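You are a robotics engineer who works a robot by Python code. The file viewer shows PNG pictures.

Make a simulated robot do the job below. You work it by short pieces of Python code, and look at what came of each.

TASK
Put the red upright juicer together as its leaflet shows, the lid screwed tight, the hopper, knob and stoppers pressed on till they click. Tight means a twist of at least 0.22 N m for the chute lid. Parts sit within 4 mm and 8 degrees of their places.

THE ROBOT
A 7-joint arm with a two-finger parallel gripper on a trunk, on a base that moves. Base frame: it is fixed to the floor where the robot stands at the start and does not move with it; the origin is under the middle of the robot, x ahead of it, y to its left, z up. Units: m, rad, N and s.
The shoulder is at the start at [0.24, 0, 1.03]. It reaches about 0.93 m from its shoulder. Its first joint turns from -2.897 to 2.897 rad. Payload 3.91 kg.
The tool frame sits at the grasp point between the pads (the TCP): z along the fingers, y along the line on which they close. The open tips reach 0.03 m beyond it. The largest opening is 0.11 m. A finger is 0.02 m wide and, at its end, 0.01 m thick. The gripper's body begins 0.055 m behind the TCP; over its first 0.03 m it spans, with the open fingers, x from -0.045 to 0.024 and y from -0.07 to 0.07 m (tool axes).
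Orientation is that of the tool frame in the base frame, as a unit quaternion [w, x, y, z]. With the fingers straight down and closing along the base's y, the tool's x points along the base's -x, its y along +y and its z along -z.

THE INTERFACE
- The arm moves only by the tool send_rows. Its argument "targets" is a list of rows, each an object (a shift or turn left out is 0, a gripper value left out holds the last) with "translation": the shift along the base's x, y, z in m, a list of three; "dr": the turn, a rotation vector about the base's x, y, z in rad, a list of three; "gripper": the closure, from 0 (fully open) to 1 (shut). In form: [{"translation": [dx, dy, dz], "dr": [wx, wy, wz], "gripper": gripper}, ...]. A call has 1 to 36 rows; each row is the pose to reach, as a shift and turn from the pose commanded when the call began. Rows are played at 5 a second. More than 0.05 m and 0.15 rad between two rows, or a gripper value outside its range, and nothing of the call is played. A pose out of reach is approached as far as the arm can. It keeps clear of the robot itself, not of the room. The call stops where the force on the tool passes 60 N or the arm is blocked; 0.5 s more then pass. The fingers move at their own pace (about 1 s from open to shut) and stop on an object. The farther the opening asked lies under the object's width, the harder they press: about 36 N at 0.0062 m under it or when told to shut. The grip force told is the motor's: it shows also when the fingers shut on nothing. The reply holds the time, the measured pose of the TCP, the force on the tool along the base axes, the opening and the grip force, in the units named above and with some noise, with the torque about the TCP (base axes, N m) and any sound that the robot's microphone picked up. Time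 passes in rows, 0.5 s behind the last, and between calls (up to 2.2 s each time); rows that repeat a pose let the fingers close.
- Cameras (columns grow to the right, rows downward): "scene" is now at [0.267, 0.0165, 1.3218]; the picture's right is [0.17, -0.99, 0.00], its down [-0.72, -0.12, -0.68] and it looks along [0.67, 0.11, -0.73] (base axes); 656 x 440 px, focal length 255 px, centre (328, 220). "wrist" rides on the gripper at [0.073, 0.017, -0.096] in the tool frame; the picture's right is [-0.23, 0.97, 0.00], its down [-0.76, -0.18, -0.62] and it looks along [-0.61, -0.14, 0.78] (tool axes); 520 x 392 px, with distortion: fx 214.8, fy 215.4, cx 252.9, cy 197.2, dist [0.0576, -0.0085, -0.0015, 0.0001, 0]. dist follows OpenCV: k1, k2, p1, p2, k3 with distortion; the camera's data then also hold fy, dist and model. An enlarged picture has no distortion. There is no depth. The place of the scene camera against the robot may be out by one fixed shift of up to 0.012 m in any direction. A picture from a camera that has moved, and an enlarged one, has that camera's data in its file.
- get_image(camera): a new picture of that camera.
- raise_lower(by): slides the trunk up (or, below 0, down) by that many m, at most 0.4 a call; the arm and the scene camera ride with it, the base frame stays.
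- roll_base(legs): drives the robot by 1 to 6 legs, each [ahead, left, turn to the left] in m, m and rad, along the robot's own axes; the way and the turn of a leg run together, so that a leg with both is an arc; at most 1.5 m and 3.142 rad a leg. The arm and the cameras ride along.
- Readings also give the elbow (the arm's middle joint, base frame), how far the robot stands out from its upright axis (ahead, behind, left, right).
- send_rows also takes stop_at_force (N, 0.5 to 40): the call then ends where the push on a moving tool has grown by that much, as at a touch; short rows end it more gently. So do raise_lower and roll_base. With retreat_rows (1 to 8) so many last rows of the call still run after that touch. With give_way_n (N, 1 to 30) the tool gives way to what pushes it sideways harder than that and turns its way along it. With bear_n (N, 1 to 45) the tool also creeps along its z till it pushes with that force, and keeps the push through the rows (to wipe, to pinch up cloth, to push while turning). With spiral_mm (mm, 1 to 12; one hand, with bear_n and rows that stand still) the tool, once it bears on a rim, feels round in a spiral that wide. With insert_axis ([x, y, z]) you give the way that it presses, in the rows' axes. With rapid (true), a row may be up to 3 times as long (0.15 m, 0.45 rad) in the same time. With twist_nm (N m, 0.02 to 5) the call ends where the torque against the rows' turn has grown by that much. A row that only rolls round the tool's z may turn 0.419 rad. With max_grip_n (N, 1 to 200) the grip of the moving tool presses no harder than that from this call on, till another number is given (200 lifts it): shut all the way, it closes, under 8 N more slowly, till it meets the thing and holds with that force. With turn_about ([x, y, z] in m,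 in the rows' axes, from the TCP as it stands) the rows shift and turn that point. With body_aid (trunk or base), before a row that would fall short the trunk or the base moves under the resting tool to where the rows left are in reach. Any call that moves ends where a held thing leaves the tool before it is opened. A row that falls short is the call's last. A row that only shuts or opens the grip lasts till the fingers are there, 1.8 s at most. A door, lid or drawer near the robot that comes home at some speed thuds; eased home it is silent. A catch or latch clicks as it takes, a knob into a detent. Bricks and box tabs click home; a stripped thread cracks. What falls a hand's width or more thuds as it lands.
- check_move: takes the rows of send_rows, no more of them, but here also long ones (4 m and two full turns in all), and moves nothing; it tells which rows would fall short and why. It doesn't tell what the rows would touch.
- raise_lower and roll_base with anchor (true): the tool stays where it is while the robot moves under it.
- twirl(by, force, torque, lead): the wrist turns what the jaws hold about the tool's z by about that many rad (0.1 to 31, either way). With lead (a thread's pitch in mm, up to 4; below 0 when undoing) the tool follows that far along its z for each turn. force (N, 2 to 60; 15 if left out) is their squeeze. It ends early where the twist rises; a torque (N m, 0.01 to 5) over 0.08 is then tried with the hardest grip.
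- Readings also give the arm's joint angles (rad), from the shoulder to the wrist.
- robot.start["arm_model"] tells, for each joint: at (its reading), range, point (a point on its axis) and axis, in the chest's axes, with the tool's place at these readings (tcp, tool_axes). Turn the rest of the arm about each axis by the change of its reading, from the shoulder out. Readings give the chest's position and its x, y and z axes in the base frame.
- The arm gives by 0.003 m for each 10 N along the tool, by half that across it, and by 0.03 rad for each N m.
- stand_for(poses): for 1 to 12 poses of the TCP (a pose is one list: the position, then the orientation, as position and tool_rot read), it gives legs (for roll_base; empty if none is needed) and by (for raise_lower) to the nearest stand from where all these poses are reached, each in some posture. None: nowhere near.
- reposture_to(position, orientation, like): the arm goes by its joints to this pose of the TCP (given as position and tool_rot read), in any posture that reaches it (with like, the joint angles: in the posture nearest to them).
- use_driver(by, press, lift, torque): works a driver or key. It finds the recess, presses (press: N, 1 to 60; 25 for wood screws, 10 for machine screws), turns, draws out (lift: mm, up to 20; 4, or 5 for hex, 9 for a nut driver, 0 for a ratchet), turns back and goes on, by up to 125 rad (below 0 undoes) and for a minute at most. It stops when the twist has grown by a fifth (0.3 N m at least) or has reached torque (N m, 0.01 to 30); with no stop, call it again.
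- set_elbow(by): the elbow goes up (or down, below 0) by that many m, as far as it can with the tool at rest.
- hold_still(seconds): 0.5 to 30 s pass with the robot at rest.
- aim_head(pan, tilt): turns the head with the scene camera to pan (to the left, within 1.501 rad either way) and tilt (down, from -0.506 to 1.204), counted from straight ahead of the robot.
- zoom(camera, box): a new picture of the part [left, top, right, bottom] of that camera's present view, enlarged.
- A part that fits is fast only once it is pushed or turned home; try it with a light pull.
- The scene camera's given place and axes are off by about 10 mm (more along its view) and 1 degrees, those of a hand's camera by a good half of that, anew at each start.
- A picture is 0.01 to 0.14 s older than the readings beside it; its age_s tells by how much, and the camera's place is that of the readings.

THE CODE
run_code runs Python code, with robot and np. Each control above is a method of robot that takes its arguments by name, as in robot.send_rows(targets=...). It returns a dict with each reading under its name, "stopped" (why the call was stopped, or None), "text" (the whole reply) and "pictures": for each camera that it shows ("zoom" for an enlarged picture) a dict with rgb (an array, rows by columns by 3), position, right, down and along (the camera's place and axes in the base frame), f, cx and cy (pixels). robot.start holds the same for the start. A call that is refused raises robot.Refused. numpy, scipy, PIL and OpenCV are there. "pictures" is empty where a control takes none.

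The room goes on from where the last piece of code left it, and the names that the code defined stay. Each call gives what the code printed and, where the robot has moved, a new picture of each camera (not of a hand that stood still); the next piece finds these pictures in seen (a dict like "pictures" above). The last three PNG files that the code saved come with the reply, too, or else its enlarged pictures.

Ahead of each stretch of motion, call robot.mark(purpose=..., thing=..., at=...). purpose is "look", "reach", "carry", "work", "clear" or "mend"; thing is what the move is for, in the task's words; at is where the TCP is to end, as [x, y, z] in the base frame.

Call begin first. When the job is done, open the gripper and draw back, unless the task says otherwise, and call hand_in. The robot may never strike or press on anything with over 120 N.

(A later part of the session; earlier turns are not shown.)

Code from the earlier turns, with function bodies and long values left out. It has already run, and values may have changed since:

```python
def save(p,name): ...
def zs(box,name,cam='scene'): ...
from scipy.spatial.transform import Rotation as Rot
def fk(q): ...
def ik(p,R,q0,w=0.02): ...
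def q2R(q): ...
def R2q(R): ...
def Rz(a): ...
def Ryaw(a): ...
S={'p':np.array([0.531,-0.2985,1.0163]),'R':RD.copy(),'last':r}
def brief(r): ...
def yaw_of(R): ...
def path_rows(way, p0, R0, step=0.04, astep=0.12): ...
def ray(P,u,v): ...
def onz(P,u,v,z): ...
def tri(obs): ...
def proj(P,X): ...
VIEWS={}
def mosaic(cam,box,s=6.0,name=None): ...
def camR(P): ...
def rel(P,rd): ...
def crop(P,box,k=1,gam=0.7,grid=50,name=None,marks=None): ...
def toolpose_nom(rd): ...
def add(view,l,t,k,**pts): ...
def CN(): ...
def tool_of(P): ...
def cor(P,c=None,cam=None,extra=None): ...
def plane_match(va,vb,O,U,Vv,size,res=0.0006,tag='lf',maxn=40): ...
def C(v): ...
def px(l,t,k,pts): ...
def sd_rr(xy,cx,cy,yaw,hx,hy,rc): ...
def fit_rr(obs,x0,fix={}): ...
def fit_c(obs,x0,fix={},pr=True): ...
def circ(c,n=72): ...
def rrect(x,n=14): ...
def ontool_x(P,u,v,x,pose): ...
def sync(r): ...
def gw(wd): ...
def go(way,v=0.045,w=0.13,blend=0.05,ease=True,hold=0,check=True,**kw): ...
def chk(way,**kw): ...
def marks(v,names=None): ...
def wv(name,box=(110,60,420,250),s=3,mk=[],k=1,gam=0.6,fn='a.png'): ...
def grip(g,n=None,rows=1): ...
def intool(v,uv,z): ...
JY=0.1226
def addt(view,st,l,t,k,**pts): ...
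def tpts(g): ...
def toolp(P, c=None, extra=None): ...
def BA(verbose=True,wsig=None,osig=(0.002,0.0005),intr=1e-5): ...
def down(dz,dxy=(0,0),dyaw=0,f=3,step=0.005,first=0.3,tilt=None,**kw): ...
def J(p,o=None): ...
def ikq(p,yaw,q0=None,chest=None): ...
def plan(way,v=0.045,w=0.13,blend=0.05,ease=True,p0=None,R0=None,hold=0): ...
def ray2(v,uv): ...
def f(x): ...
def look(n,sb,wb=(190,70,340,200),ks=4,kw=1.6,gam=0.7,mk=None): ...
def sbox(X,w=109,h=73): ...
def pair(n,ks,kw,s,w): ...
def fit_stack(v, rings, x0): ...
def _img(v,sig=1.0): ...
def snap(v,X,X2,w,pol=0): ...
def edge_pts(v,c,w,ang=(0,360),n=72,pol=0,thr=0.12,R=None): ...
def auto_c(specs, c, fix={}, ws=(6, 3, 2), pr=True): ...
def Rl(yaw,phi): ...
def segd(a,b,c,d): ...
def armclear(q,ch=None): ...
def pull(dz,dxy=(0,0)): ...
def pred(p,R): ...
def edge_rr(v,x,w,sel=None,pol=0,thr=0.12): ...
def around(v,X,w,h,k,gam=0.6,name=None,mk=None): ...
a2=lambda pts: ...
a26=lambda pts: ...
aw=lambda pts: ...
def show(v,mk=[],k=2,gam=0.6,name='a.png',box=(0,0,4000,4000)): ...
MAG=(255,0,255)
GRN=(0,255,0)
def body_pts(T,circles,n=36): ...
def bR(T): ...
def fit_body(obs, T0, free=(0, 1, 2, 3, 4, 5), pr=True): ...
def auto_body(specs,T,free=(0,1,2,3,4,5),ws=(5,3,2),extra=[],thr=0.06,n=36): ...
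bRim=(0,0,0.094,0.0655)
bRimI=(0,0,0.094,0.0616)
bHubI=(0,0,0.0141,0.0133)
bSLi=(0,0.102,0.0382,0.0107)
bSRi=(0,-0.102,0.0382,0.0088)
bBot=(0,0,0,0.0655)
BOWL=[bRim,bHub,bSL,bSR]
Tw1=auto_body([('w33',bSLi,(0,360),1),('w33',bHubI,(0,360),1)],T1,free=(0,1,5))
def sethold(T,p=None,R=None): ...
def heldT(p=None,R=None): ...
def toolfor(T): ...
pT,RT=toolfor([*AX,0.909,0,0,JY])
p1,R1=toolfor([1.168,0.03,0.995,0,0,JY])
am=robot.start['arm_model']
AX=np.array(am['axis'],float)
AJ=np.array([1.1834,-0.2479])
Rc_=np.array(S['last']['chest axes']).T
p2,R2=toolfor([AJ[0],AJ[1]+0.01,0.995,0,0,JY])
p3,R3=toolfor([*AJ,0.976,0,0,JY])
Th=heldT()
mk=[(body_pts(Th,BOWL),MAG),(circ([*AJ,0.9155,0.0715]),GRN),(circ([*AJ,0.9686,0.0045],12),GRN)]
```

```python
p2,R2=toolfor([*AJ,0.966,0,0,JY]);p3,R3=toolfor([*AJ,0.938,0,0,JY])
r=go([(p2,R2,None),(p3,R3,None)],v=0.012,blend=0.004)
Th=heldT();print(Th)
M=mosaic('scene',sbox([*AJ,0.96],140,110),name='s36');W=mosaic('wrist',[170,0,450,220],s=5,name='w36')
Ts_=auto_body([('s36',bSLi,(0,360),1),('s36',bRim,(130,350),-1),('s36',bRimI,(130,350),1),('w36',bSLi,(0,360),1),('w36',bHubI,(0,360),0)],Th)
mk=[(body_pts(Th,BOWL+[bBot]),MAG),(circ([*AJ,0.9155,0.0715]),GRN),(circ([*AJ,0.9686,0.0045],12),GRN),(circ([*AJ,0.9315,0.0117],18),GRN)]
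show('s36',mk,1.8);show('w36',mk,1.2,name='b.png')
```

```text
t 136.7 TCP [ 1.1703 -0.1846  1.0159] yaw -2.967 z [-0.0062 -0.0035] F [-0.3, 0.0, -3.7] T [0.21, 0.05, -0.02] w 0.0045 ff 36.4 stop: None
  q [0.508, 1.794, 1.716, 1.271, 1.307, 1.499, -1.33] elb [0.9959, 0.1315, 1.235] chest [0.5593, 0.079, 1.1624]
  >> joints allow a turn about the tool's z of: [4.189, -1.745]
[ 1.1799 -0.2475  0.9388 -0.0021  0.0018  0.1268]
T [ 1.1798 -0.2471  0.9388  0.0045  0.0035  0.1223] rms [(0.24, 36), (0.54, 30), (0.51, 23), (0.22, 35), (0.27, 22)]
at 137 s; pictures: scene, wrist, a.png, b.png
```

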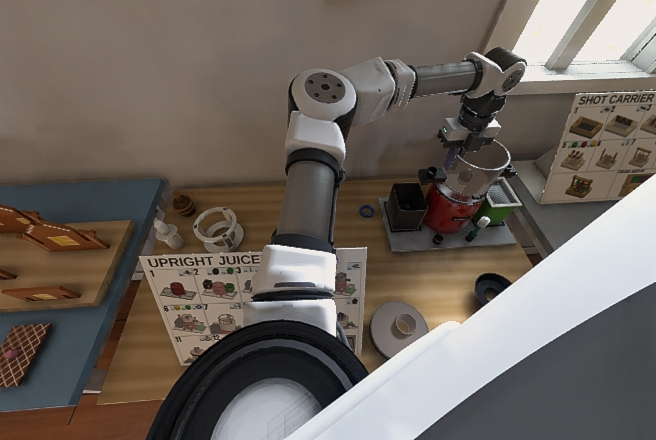

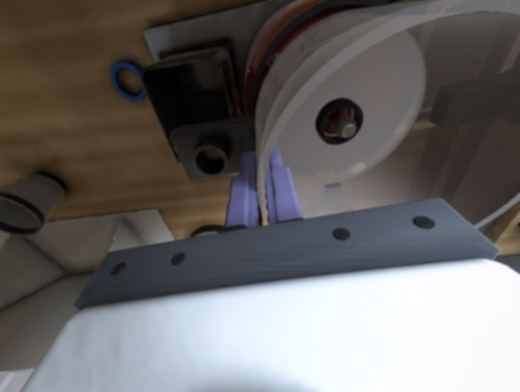

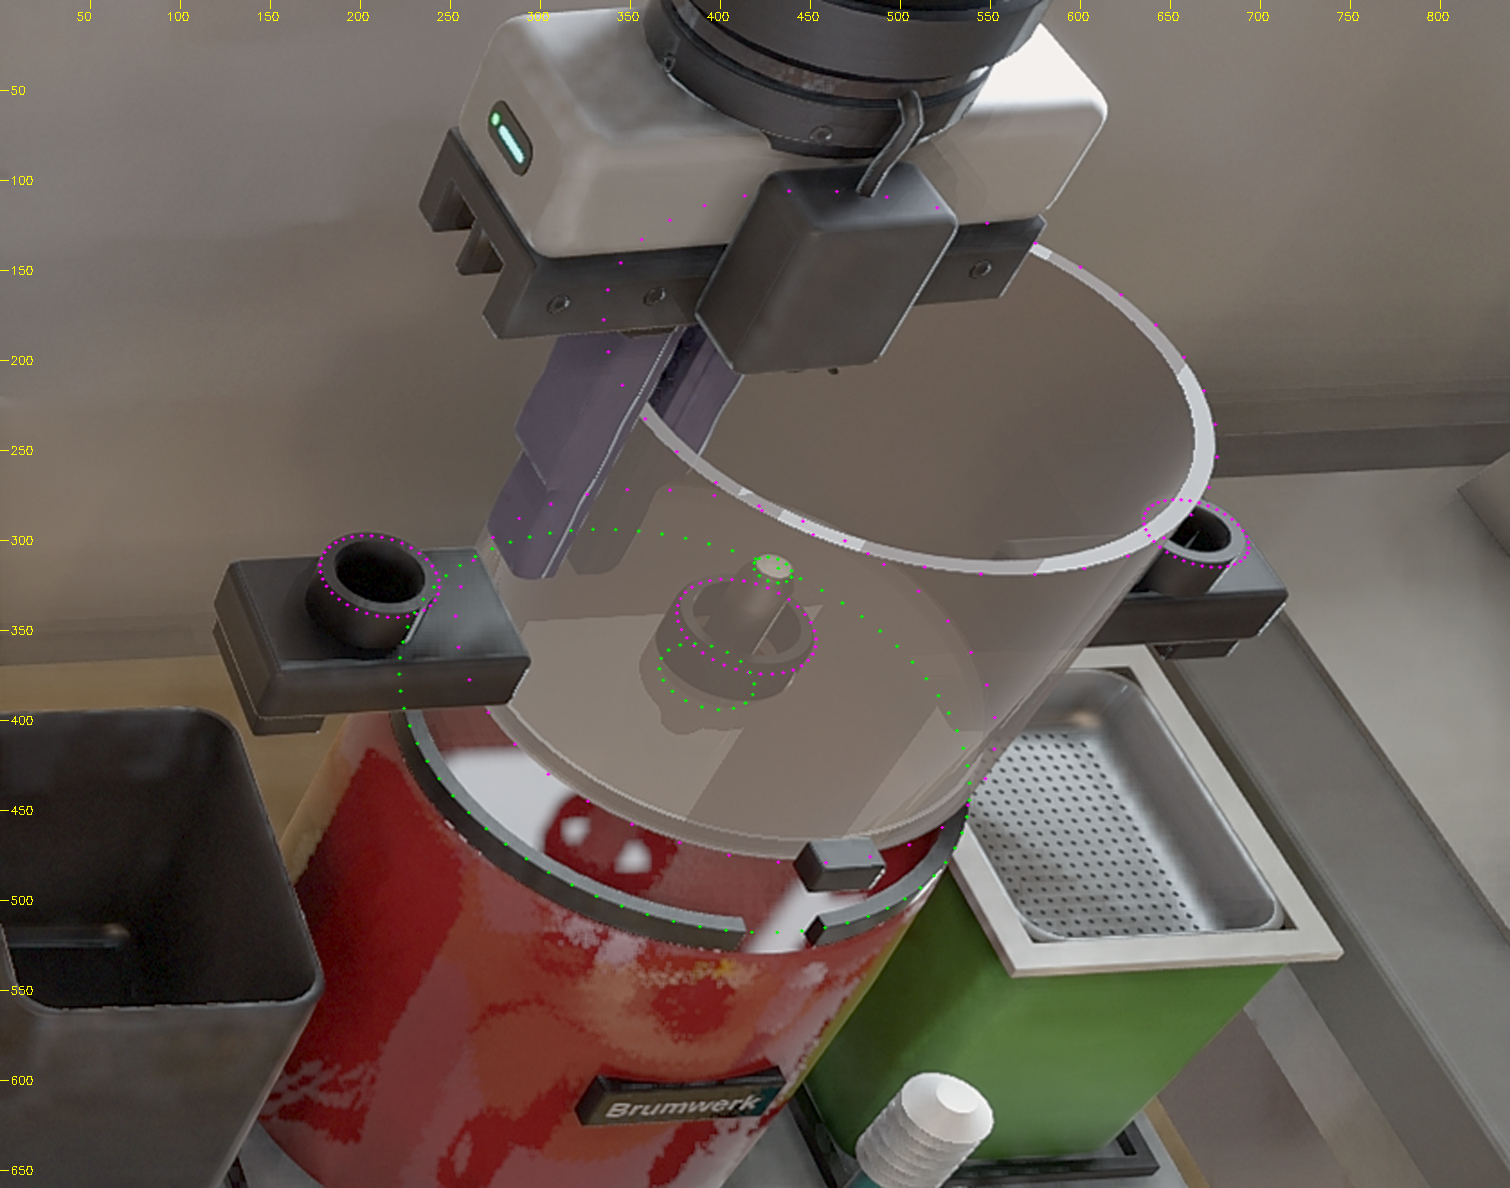

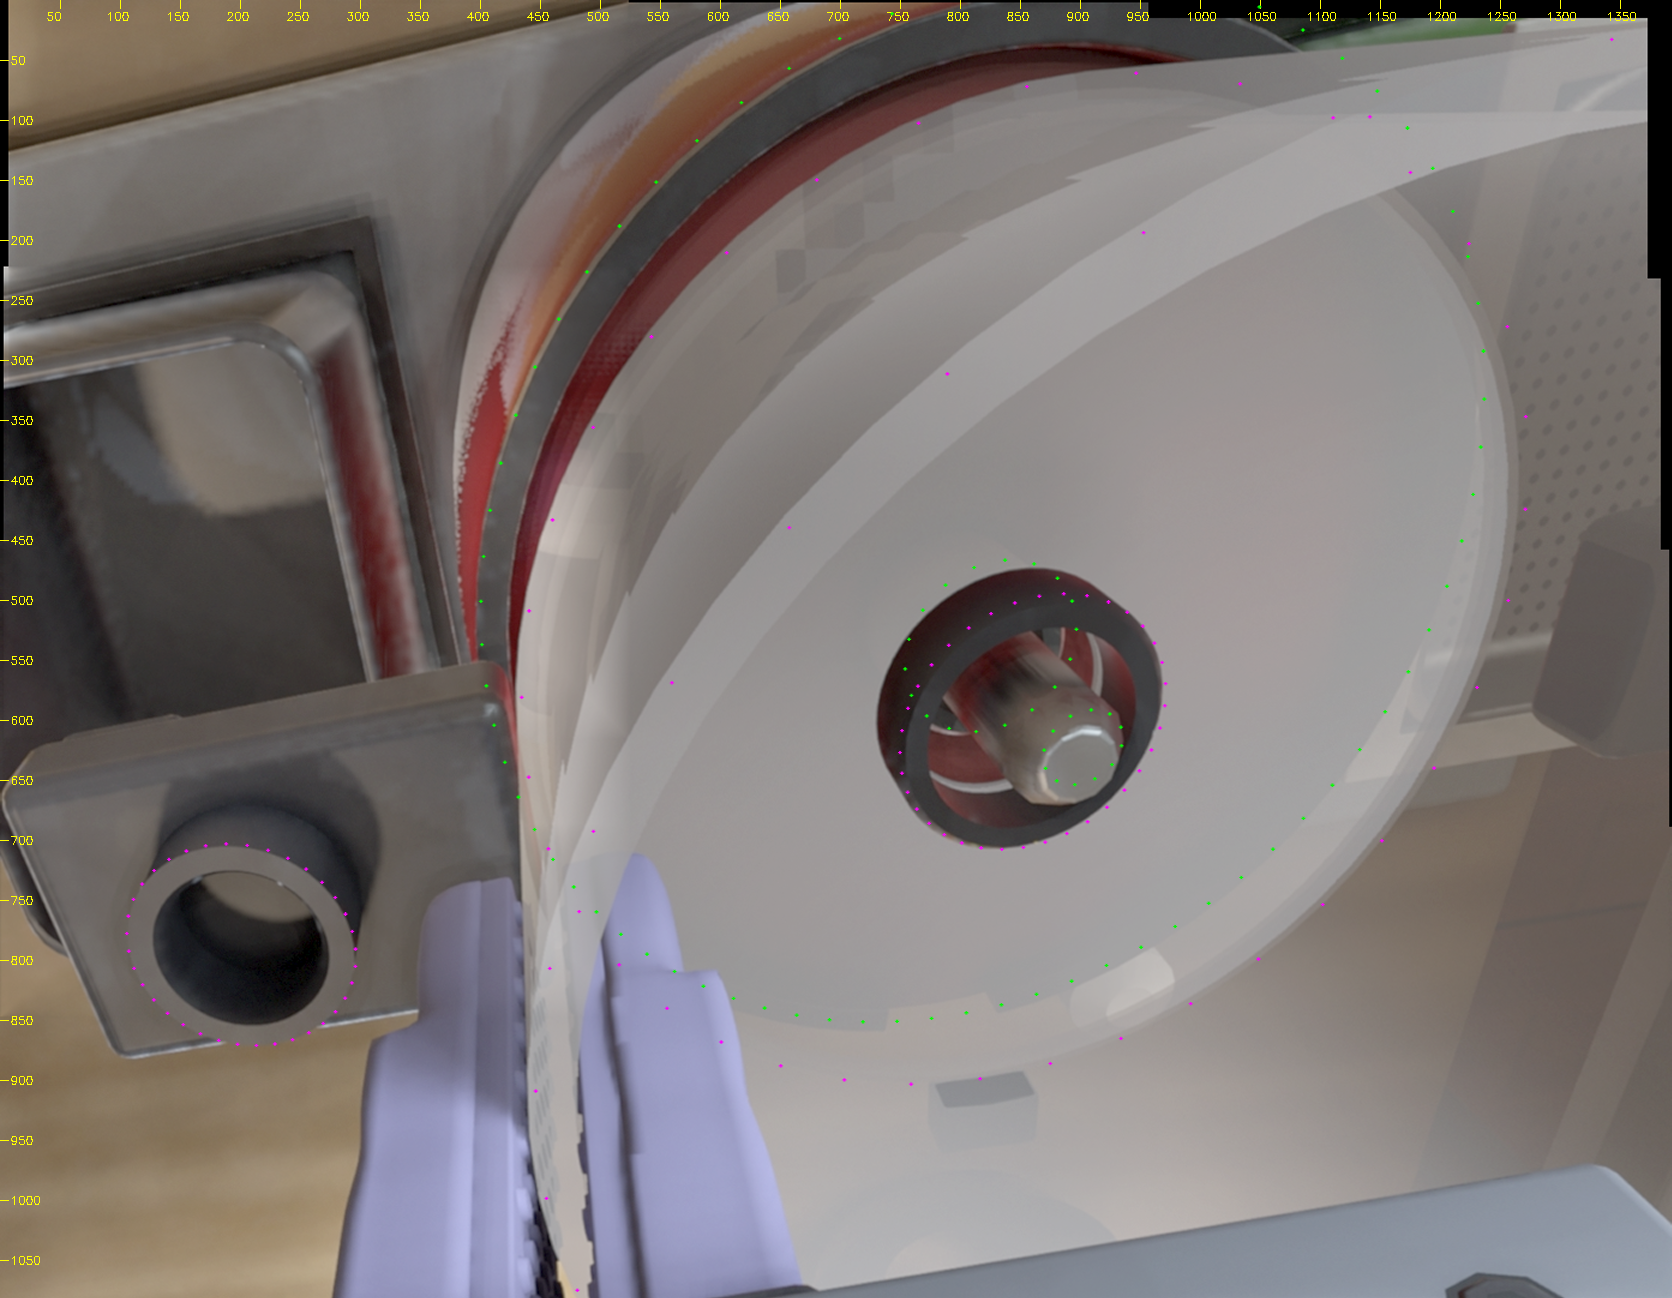

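```python
mRim=(0,0,0.9155-0.909,0.0715);mRimI=(0,0,0.9155-0.909,0.067);mShaft=(0,0,0.9686-0.909,0.0047)
TM=np.array([*AJ,0.909,0,0,JY])
print('motor in wrist');TMw=auto_body([('w36',mRim,(20,85),0),('w36',mRimI,(10,85),0)],TM,free=(0,1),ws=(8,4,3),extra=[('w36',(0,0,0.0596),px(0,0,1.2,[(1079,761)]))])
print('shaft only',onz(C('w36'),*px(0,0,1.2,[(1079,761)])[0],0.9686))
print('motor in scene');TMs=auto_body([('s36',mRimI,(120,170),0),('s36',mRimI,(190,230),0)],TM,free=(0,1),extra=[('s36',(0,0,0.0596),px(0,0,1.8,[(774,566)]))])
print('bowl wrist');Tbw=auto_body([('w36',bSLi,(0,360),1),('w36',bHubI,(0,360),0)],Th,free=(0,1,5))
print('bowl scene');Tbs=auto_body([('s36',bSLi,(0,360),1),('s36',bRim,(130,350),-1),('s36',bRimI,(130,350),1),('s36',bSRi,(200,330),1)],Th,free=(0,1,5))
print('rel w',(Tbw-TMw).round(4),'rel s',(Tbs-TMs).round(4))
k_=[onz(C('s36'),*uv,z) for uv,z in zip(px(0,0,1.8,[(808,891),(870,888)]),[0.9388]*2)];n_=[onz(C('s36'),*uv,0.9155) for uv in px(0,0,1.8,[(745,932),(813,927)])]
print('key',[J(a,AJ).round(1) for a in k_],'notch',[J(a,AJ).round(1) for a in n_])
```

```text
motor in wrist
T [ 1.1816 -0.2473  0.909   0.      0.      0.1226] rms [(0.32, 35), (0.23, 36), (0.35, 3)]
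shaft only [ 1.1818 -0.2479  0.9686]
motor in scene
T [ 1.1835 -0.2479  0.909   0.      0.      0.1226] rms [(0.21, 35), (0.25, 34), (0.46, 3)]
bowl wrist
T [ 1.1794 -0.2475  0.9388 -0.0021  0.0018  0.1228] rms [(0.12, 34), (0.26, 33)]
bowl scene
T [ 1.1807 -0.2471  0.9388 -0.0021  0.0018  0.1291] rms [(0.7, 33), (0.58, 31), (0.43, 31), (0.41, 36)]
rel w [-0.0022 -0.0003  0.0298 -0.0021  0.0018  0.0002] rel s [-0.0028  0.0008  0.0298 -0.0021  0.0018  0.0065]
key [array([-77.3,   8.2]), array([-77.4,  -6.9])] notch [array([-70.9,  10.4]), array([-70.5,  -7.1])]
at 137 s; pictures: none, as the robot has not moved
```

```python
rows=[{'translation':[0.0023,-0.0002,-0.002]},{'translation':[0.0023,-0.0002,-0.004]}]+[{'translation':[0.0023,-0.0002,-z]} for z in np.arange(0.008,0.0361,0.004)]
r=sync(robot.send_rows(targets=rows,stop_at_force=4))
Th=heldT();print(Th)
M=mosaic('scene',sbox([*AJ,0.95],140,110),name='s37');W=mosaic('wrist',[170,0,450,220],s=5,name='w37')
mk=[(body_pts(TM,BOWL+[bBot]),MAG)]
show('s37',mk,1.8);show('w37',mk,1.0,name='b.png')
```

```text
t 139.0 TCP [ 1.1743 -0.1855  0.992 ] yaw -2.966 z [-0.0062 -0.0053] F [-0.7, 0.4, -3.2] T [0.2, 0.1, -0.06] w 0.0045 ff 35.6 stop: stopped in row 9: the force on the tool changed by as much as was asked; the commanded pose now lies on the row's line, as far along as the tool got
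  q [0.515, 1.763, 1.738, 1.262, 1.328, 1.471, -1.325] elb [1.0004, 0.1298, 1.2245] chest [0.5592, 0.079, 1.1624]
  >> joints allow a turn about the tool's z of: [4.189, -1.745]
  >> stopped in row 9: the force on the tool changed by as much as was asked; the commanded pose now lies on the row's line, as far along as the tool got
[ 1.1839 -0.2486  0.915  -0.0039  0.0017  0.1274]
at 139 s; pictures: scene, wrist, a.png, b.png
```

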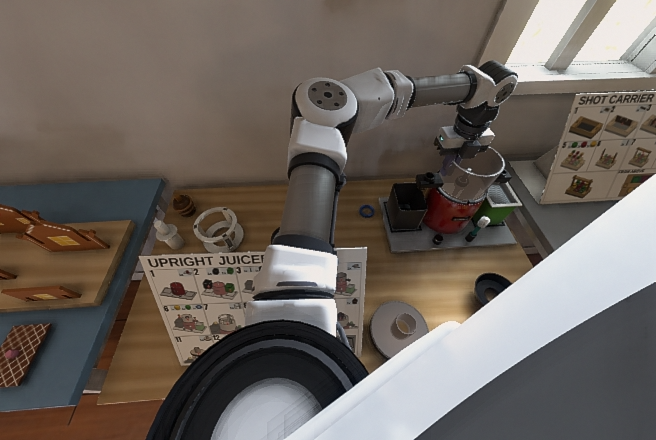

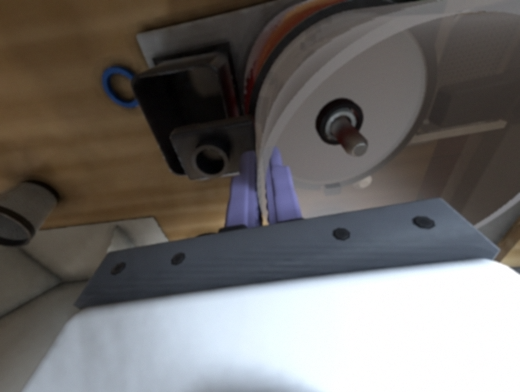

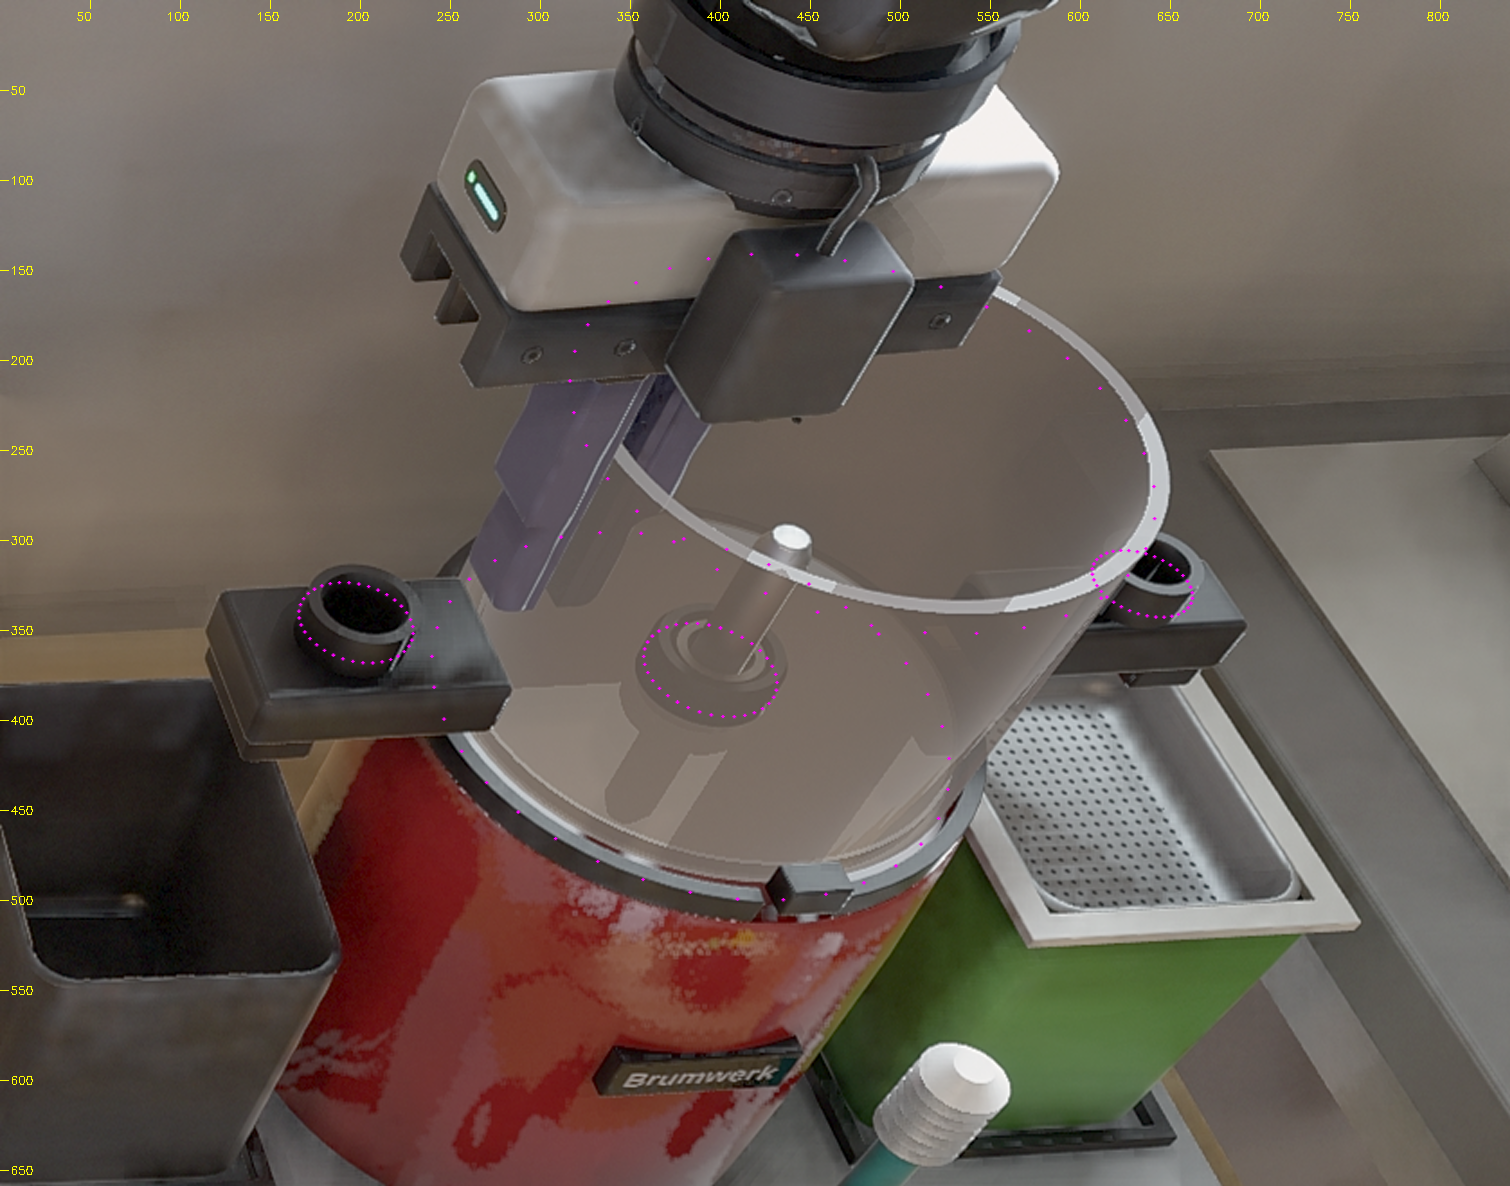

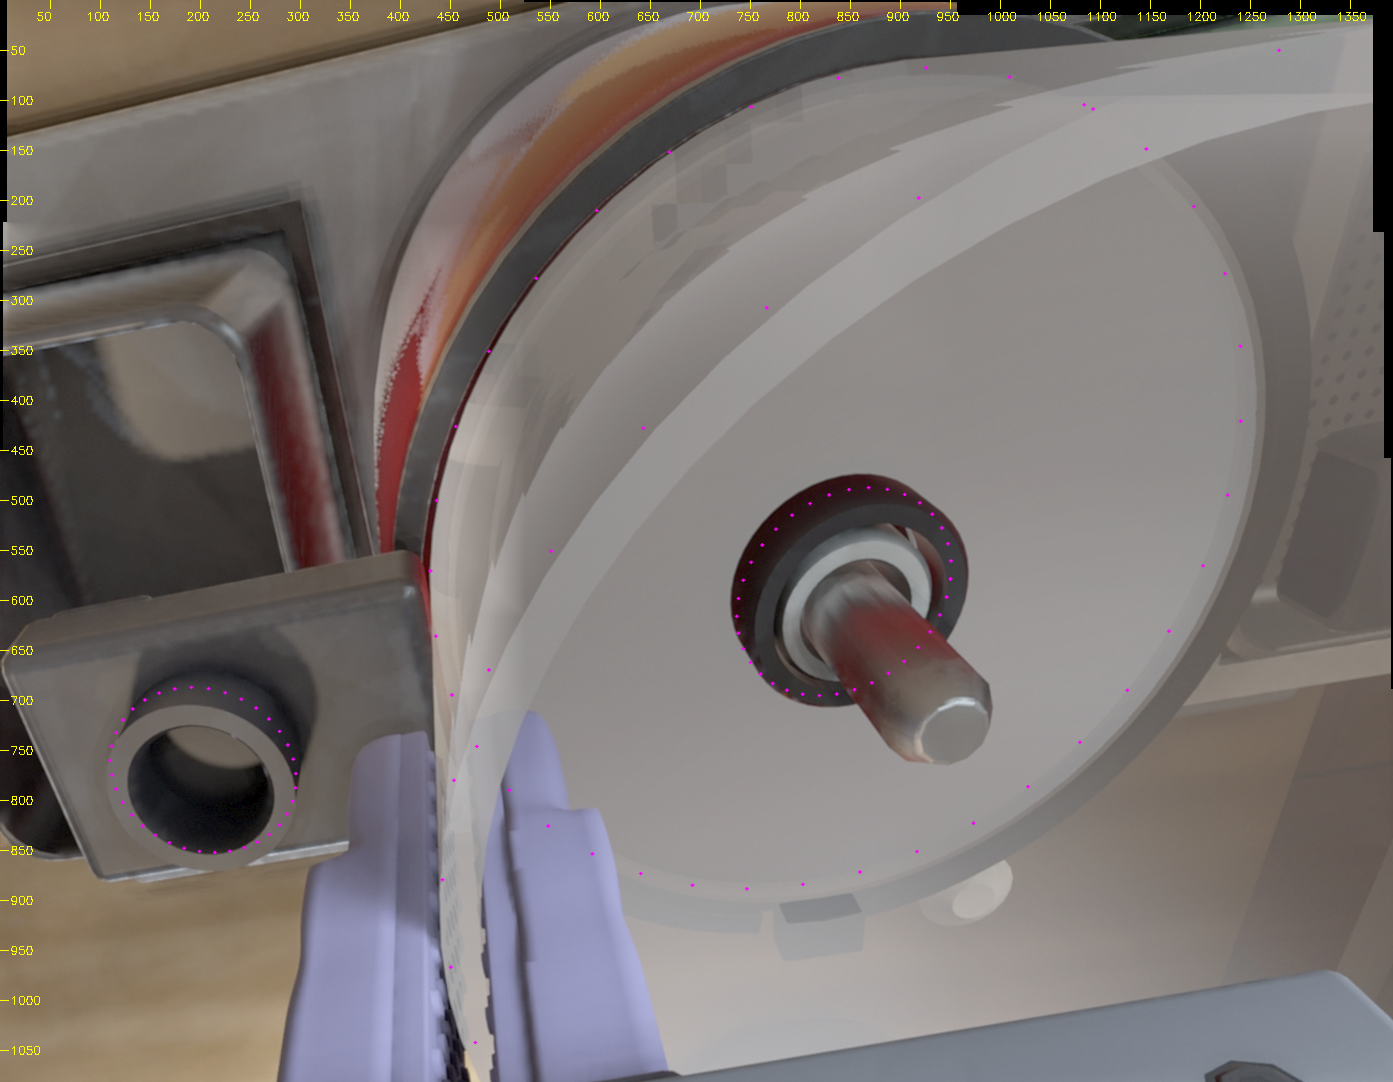

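```python
print('motor in wrist');TMw=auto_body([('w37',mRim,(20,85),0),('w37',mRim,(200,260),0)],TM,free=(0,1),ws=(8,4,3),extra=[('w37',(0,0,0.0596),[(952,728)])])
print('shaft only',onz(C('w37'),952,728,0.9686))
print('bowl wrist');Tbw=auto_body([('w37',bSLi,(0,360),1),('w37',bHubI,(140,300),0)],Th,free=(0,1,5))
print('bowl scene');Tbs=auto_body([('s37',bSLi,(0,360),1),('s37',bRim,(130,350),-1),('s37',bRimI,(130,350),1),('s37',bSRi,(200,330),1)],Th,free=(0,1,2,5))
print('rel w',(Tbw-TMw).round(4),'rel s',(Tbs-TM).round(4))
crop(VIEWS['s37'],[380,440,530,530],10,0.7,name='a.png',grid=10);crop(VIEWS['w37'],[700,850,920,990],7,1.5,name='b.png',grid=20);
```

```text
motor in wrist
T [ 1.1828 -0.2477  0.909   0.      0.      0.1226] rms [(0.28, 30), (0.16, 36), (0.11, 3)]
shaft only [ 1.1829 -0.2479  0.9686]
bowl wrist
T [ 1.1836 -0.2485  0.915  -0.0039  0.0017  0.1248] rms [(0.1, 35), (0.2, 17)]
bowl scene
T [ 1.1862 -0.2498  0.9129 -0.0039  0.0017  0.125 ] rms [(0.45, 36), (0.51, 30), (0.33, 33), (0.39, 36)]
rel w [ 0.0008 -0.0008  0.006  -0.0039  0.0017  0.0022] rel s [ 0.0028 -0.0019  0.0039 -0.0039  0.0017  0.0024]
at 139 s; pictures: a.png, b.png
```

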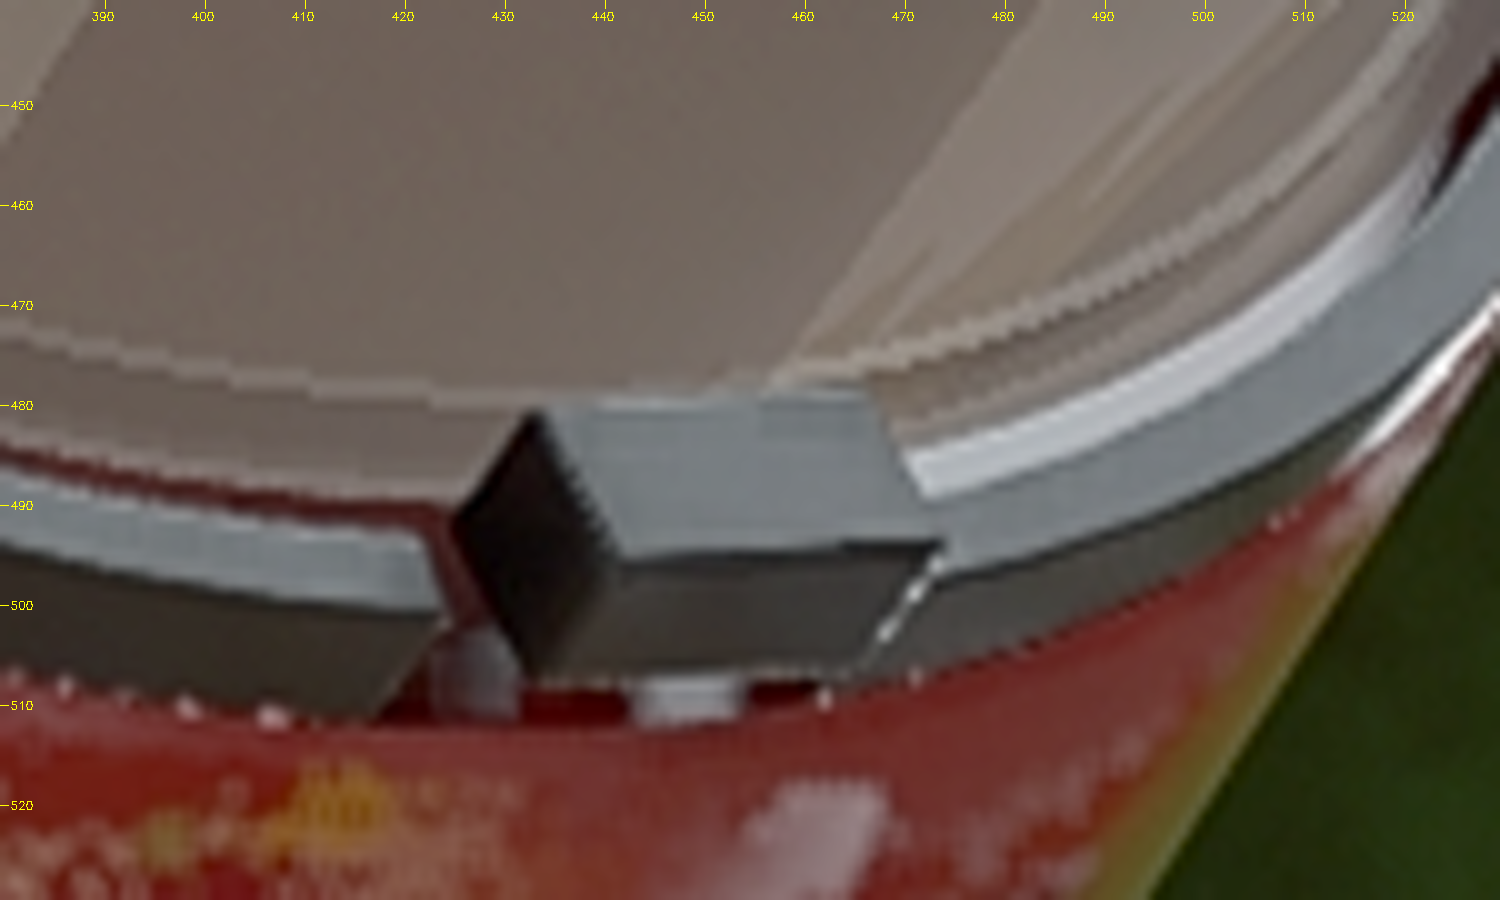

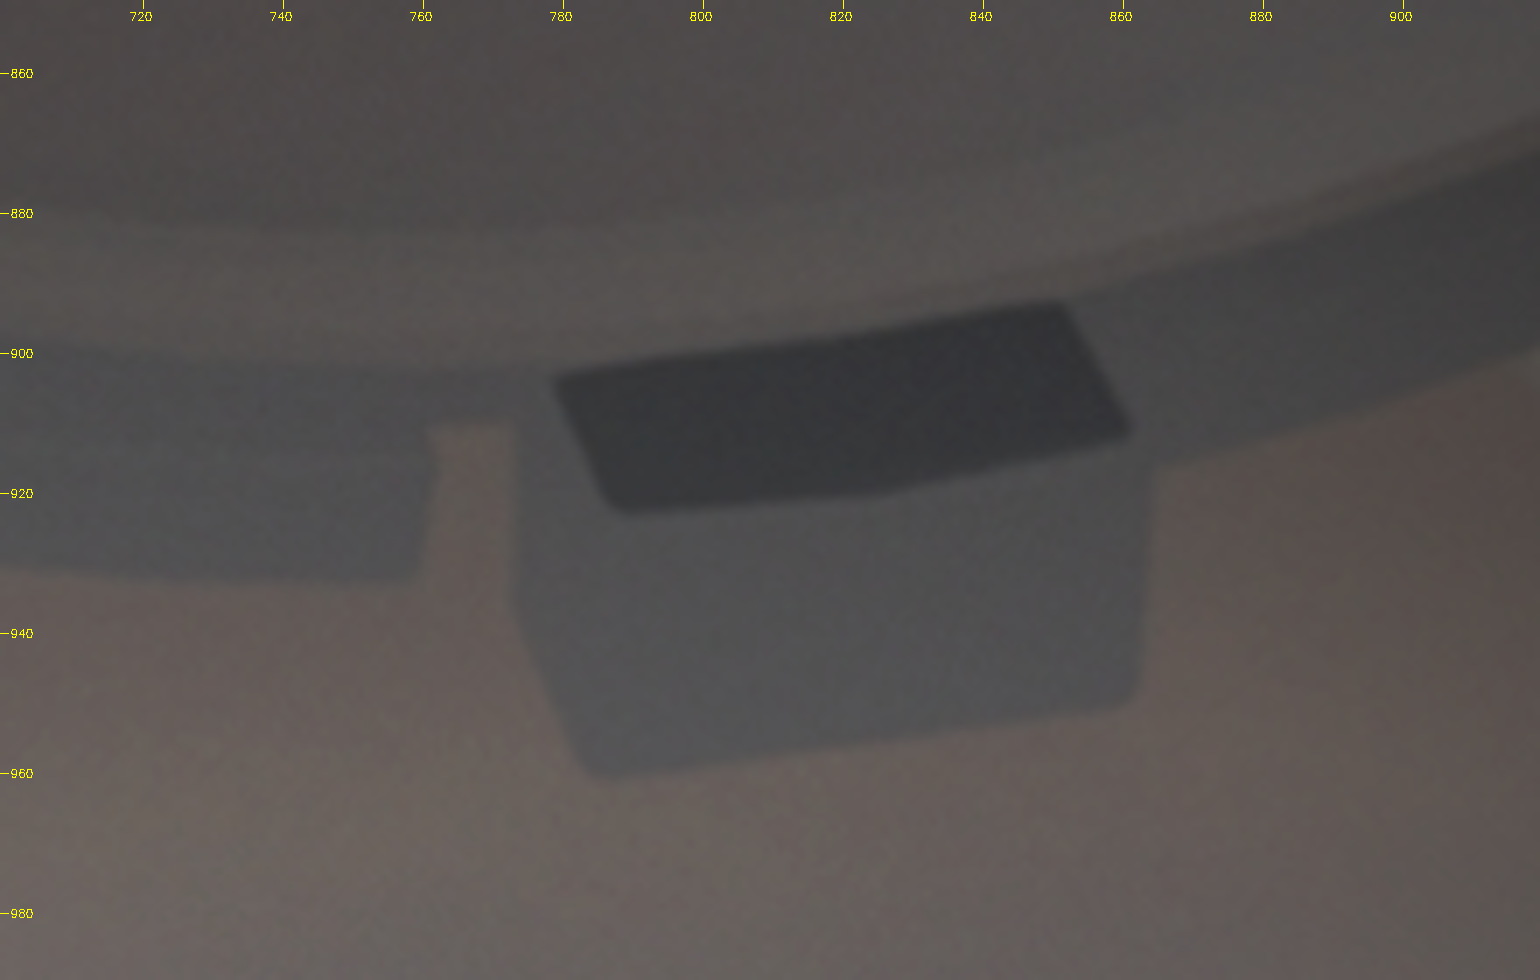

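```python
robot.mark(purpose='work',thing='bowl',at=[1.1735,-0.1846,0.986])
rows=[{'translation':[-0.0004,0.0005,0],'dr':[0,0,-0.002]}]+[{'translation':[-0.0008,0.001,0],'dr':[0,0,-0.004]}]*5
r=sync(robot.send_rows(targets=rows,bear_n=7))
Th=heldT();print(Th)
M=mosaic('scene',sbox([*AJ,0.95],140,110),name='s38');W=mosaic('wrist',[170,0,450,220],s=5,name='w38')
mk=[(body_pts(TM,BOWL+[bBot]),MAG)]
show('s38',mk,1.8);show('w38',mk,1.0,name='b.png')
```

```text
t 140.3 TCP [ 1.1732 -0.1836  0.987 ] yaw -2.977 z [-0.0048 -0.0072] F [-0.2, -0.3, 3.7] T [0.14, -0.01, -0.01] w 0.0045 ff 35.9 stop: None
  q [0.51, 1.754, 1.742, 1.269, 1.337, 1.459, -1.318] elb [0.9993, 0.1317, 1.2202] chest [0.5588, 0.0791, 1.1625]
  >> mean force: [0.58, 0.33, 3.14]
  >> joints allow a turn about the tool's z of: [4.189, -1.745]
[ 1.1823 -0.2469  0.9102 -0.0059  0.0003  0.1168]
at 140 s; pictures: scene, wrist, a.png, b.png
```

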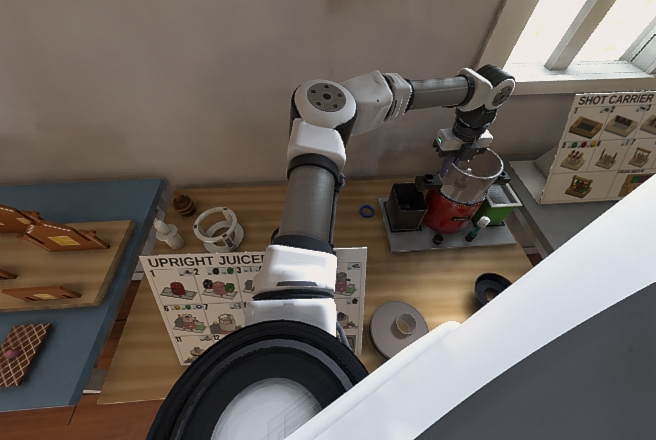

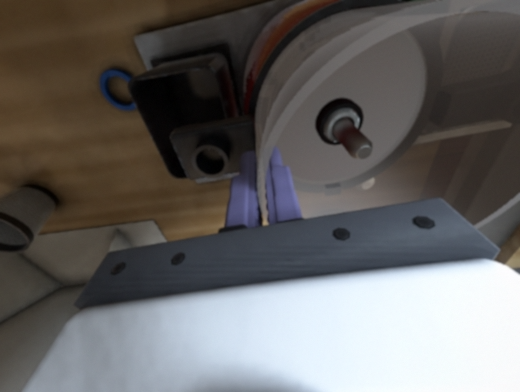

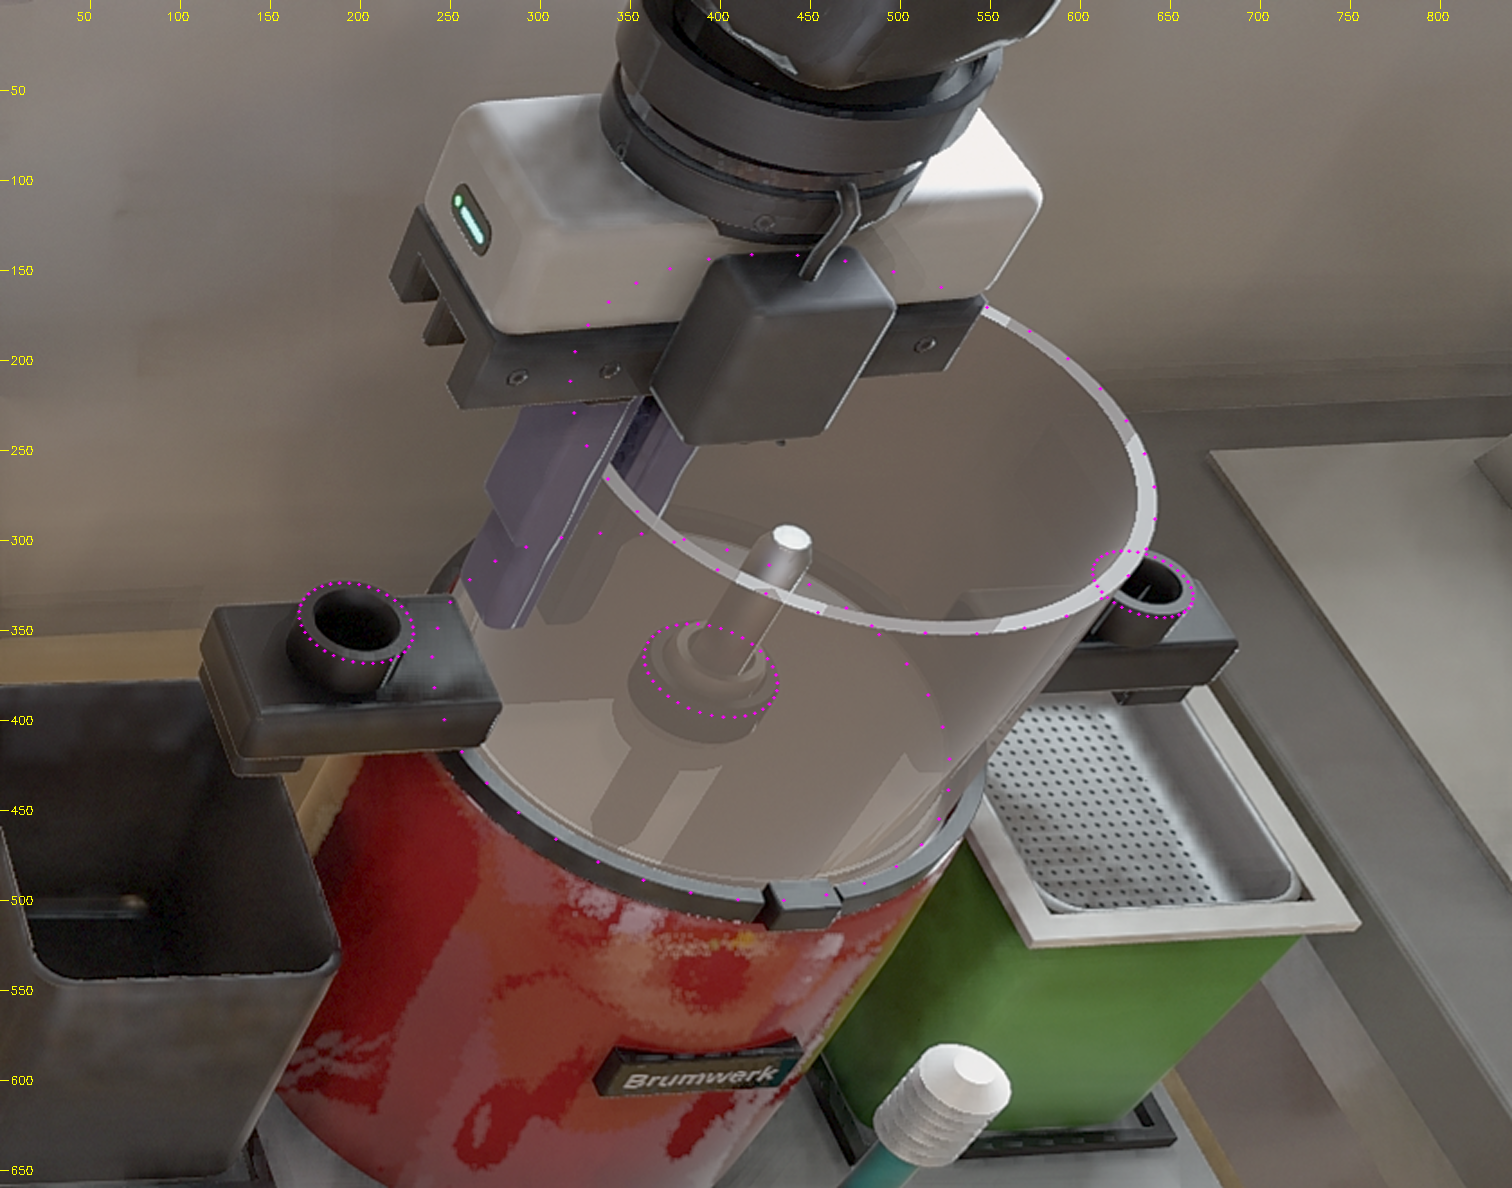

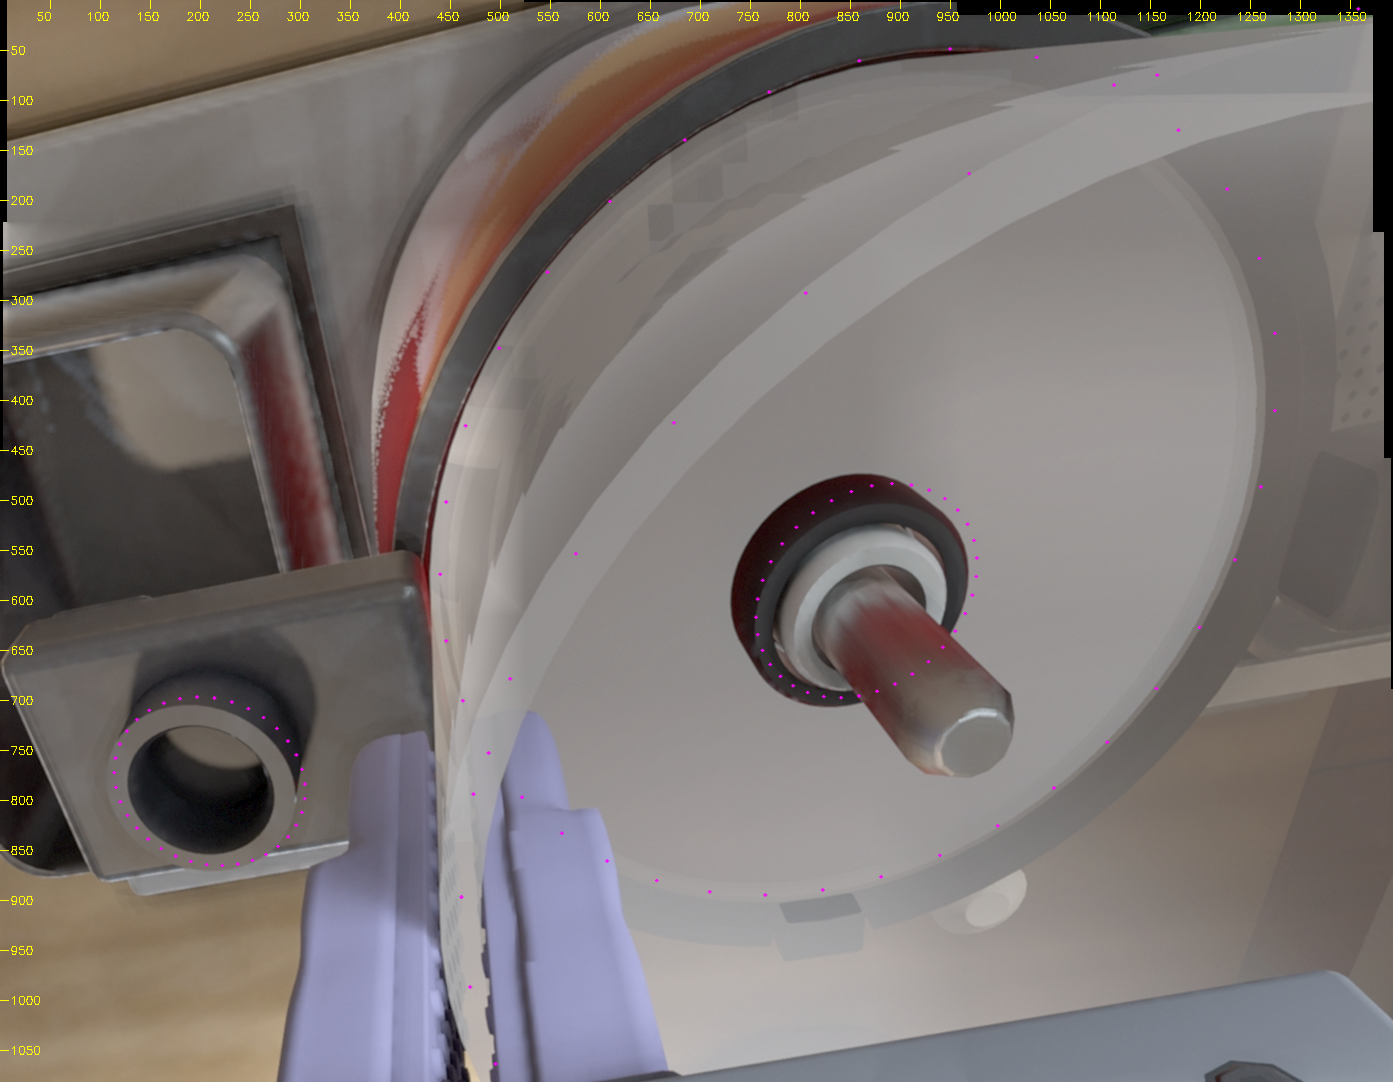

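```python
RK=[0.805,-0.31,0.80]
for v in VIEWS:
    P=C(v);uv=proj(P,[RK])[0];h,w=VIEWS[v]['rgb'].shape[:2]
    if (np.array(RK)-P['position'])@P['along']>0 and -100<uv[0]<w+100 and -100<uv[1]<h+100: print(v,(h,w),P['position'].round(3),uv.round(0),round(P['f']))
around('s3',RK,640,400,3,name='a.png');around('w3',RK,900,700,2,name='b.png');
```

```text
s1 (959, 2279) [0.262 0.009 1.46 ] [1812.  683.] 1527
s2 (1320, 2640) [0.692 0.011 1.443] [2342. 1168.] 1528
w3 (1423, 2048) [ 0.807 -0.391  1.165] [853. 219.] 1314
s3 (899, 1319) [0.692 0.011 1.443] [301. 747.] 1527
s9 (1260, 1440) [0.692 0.011 1.443] [ 901. 1138.] 1528
w13 (993, 1251) [ 0.821 -0.513  1.031] [644. 837.] 1088
s13 (439, 660) [0.692 0.011 1.443] [  1. 297.] 1528
w14 (793, 899) [ 0.821 -0.514  0.981] [518. 873.] 1083
w34 (742, 1143) [1.233 0.094 1.176] [893. 688.] 657
w35 (989, 1364) [ 1.251 -0.183  1.157] [578. 971.] 875
s3 l,t 0 547 k 3
w3 l,t 402 0 k 2
at 140 s; pictures: a.png, b.png
```

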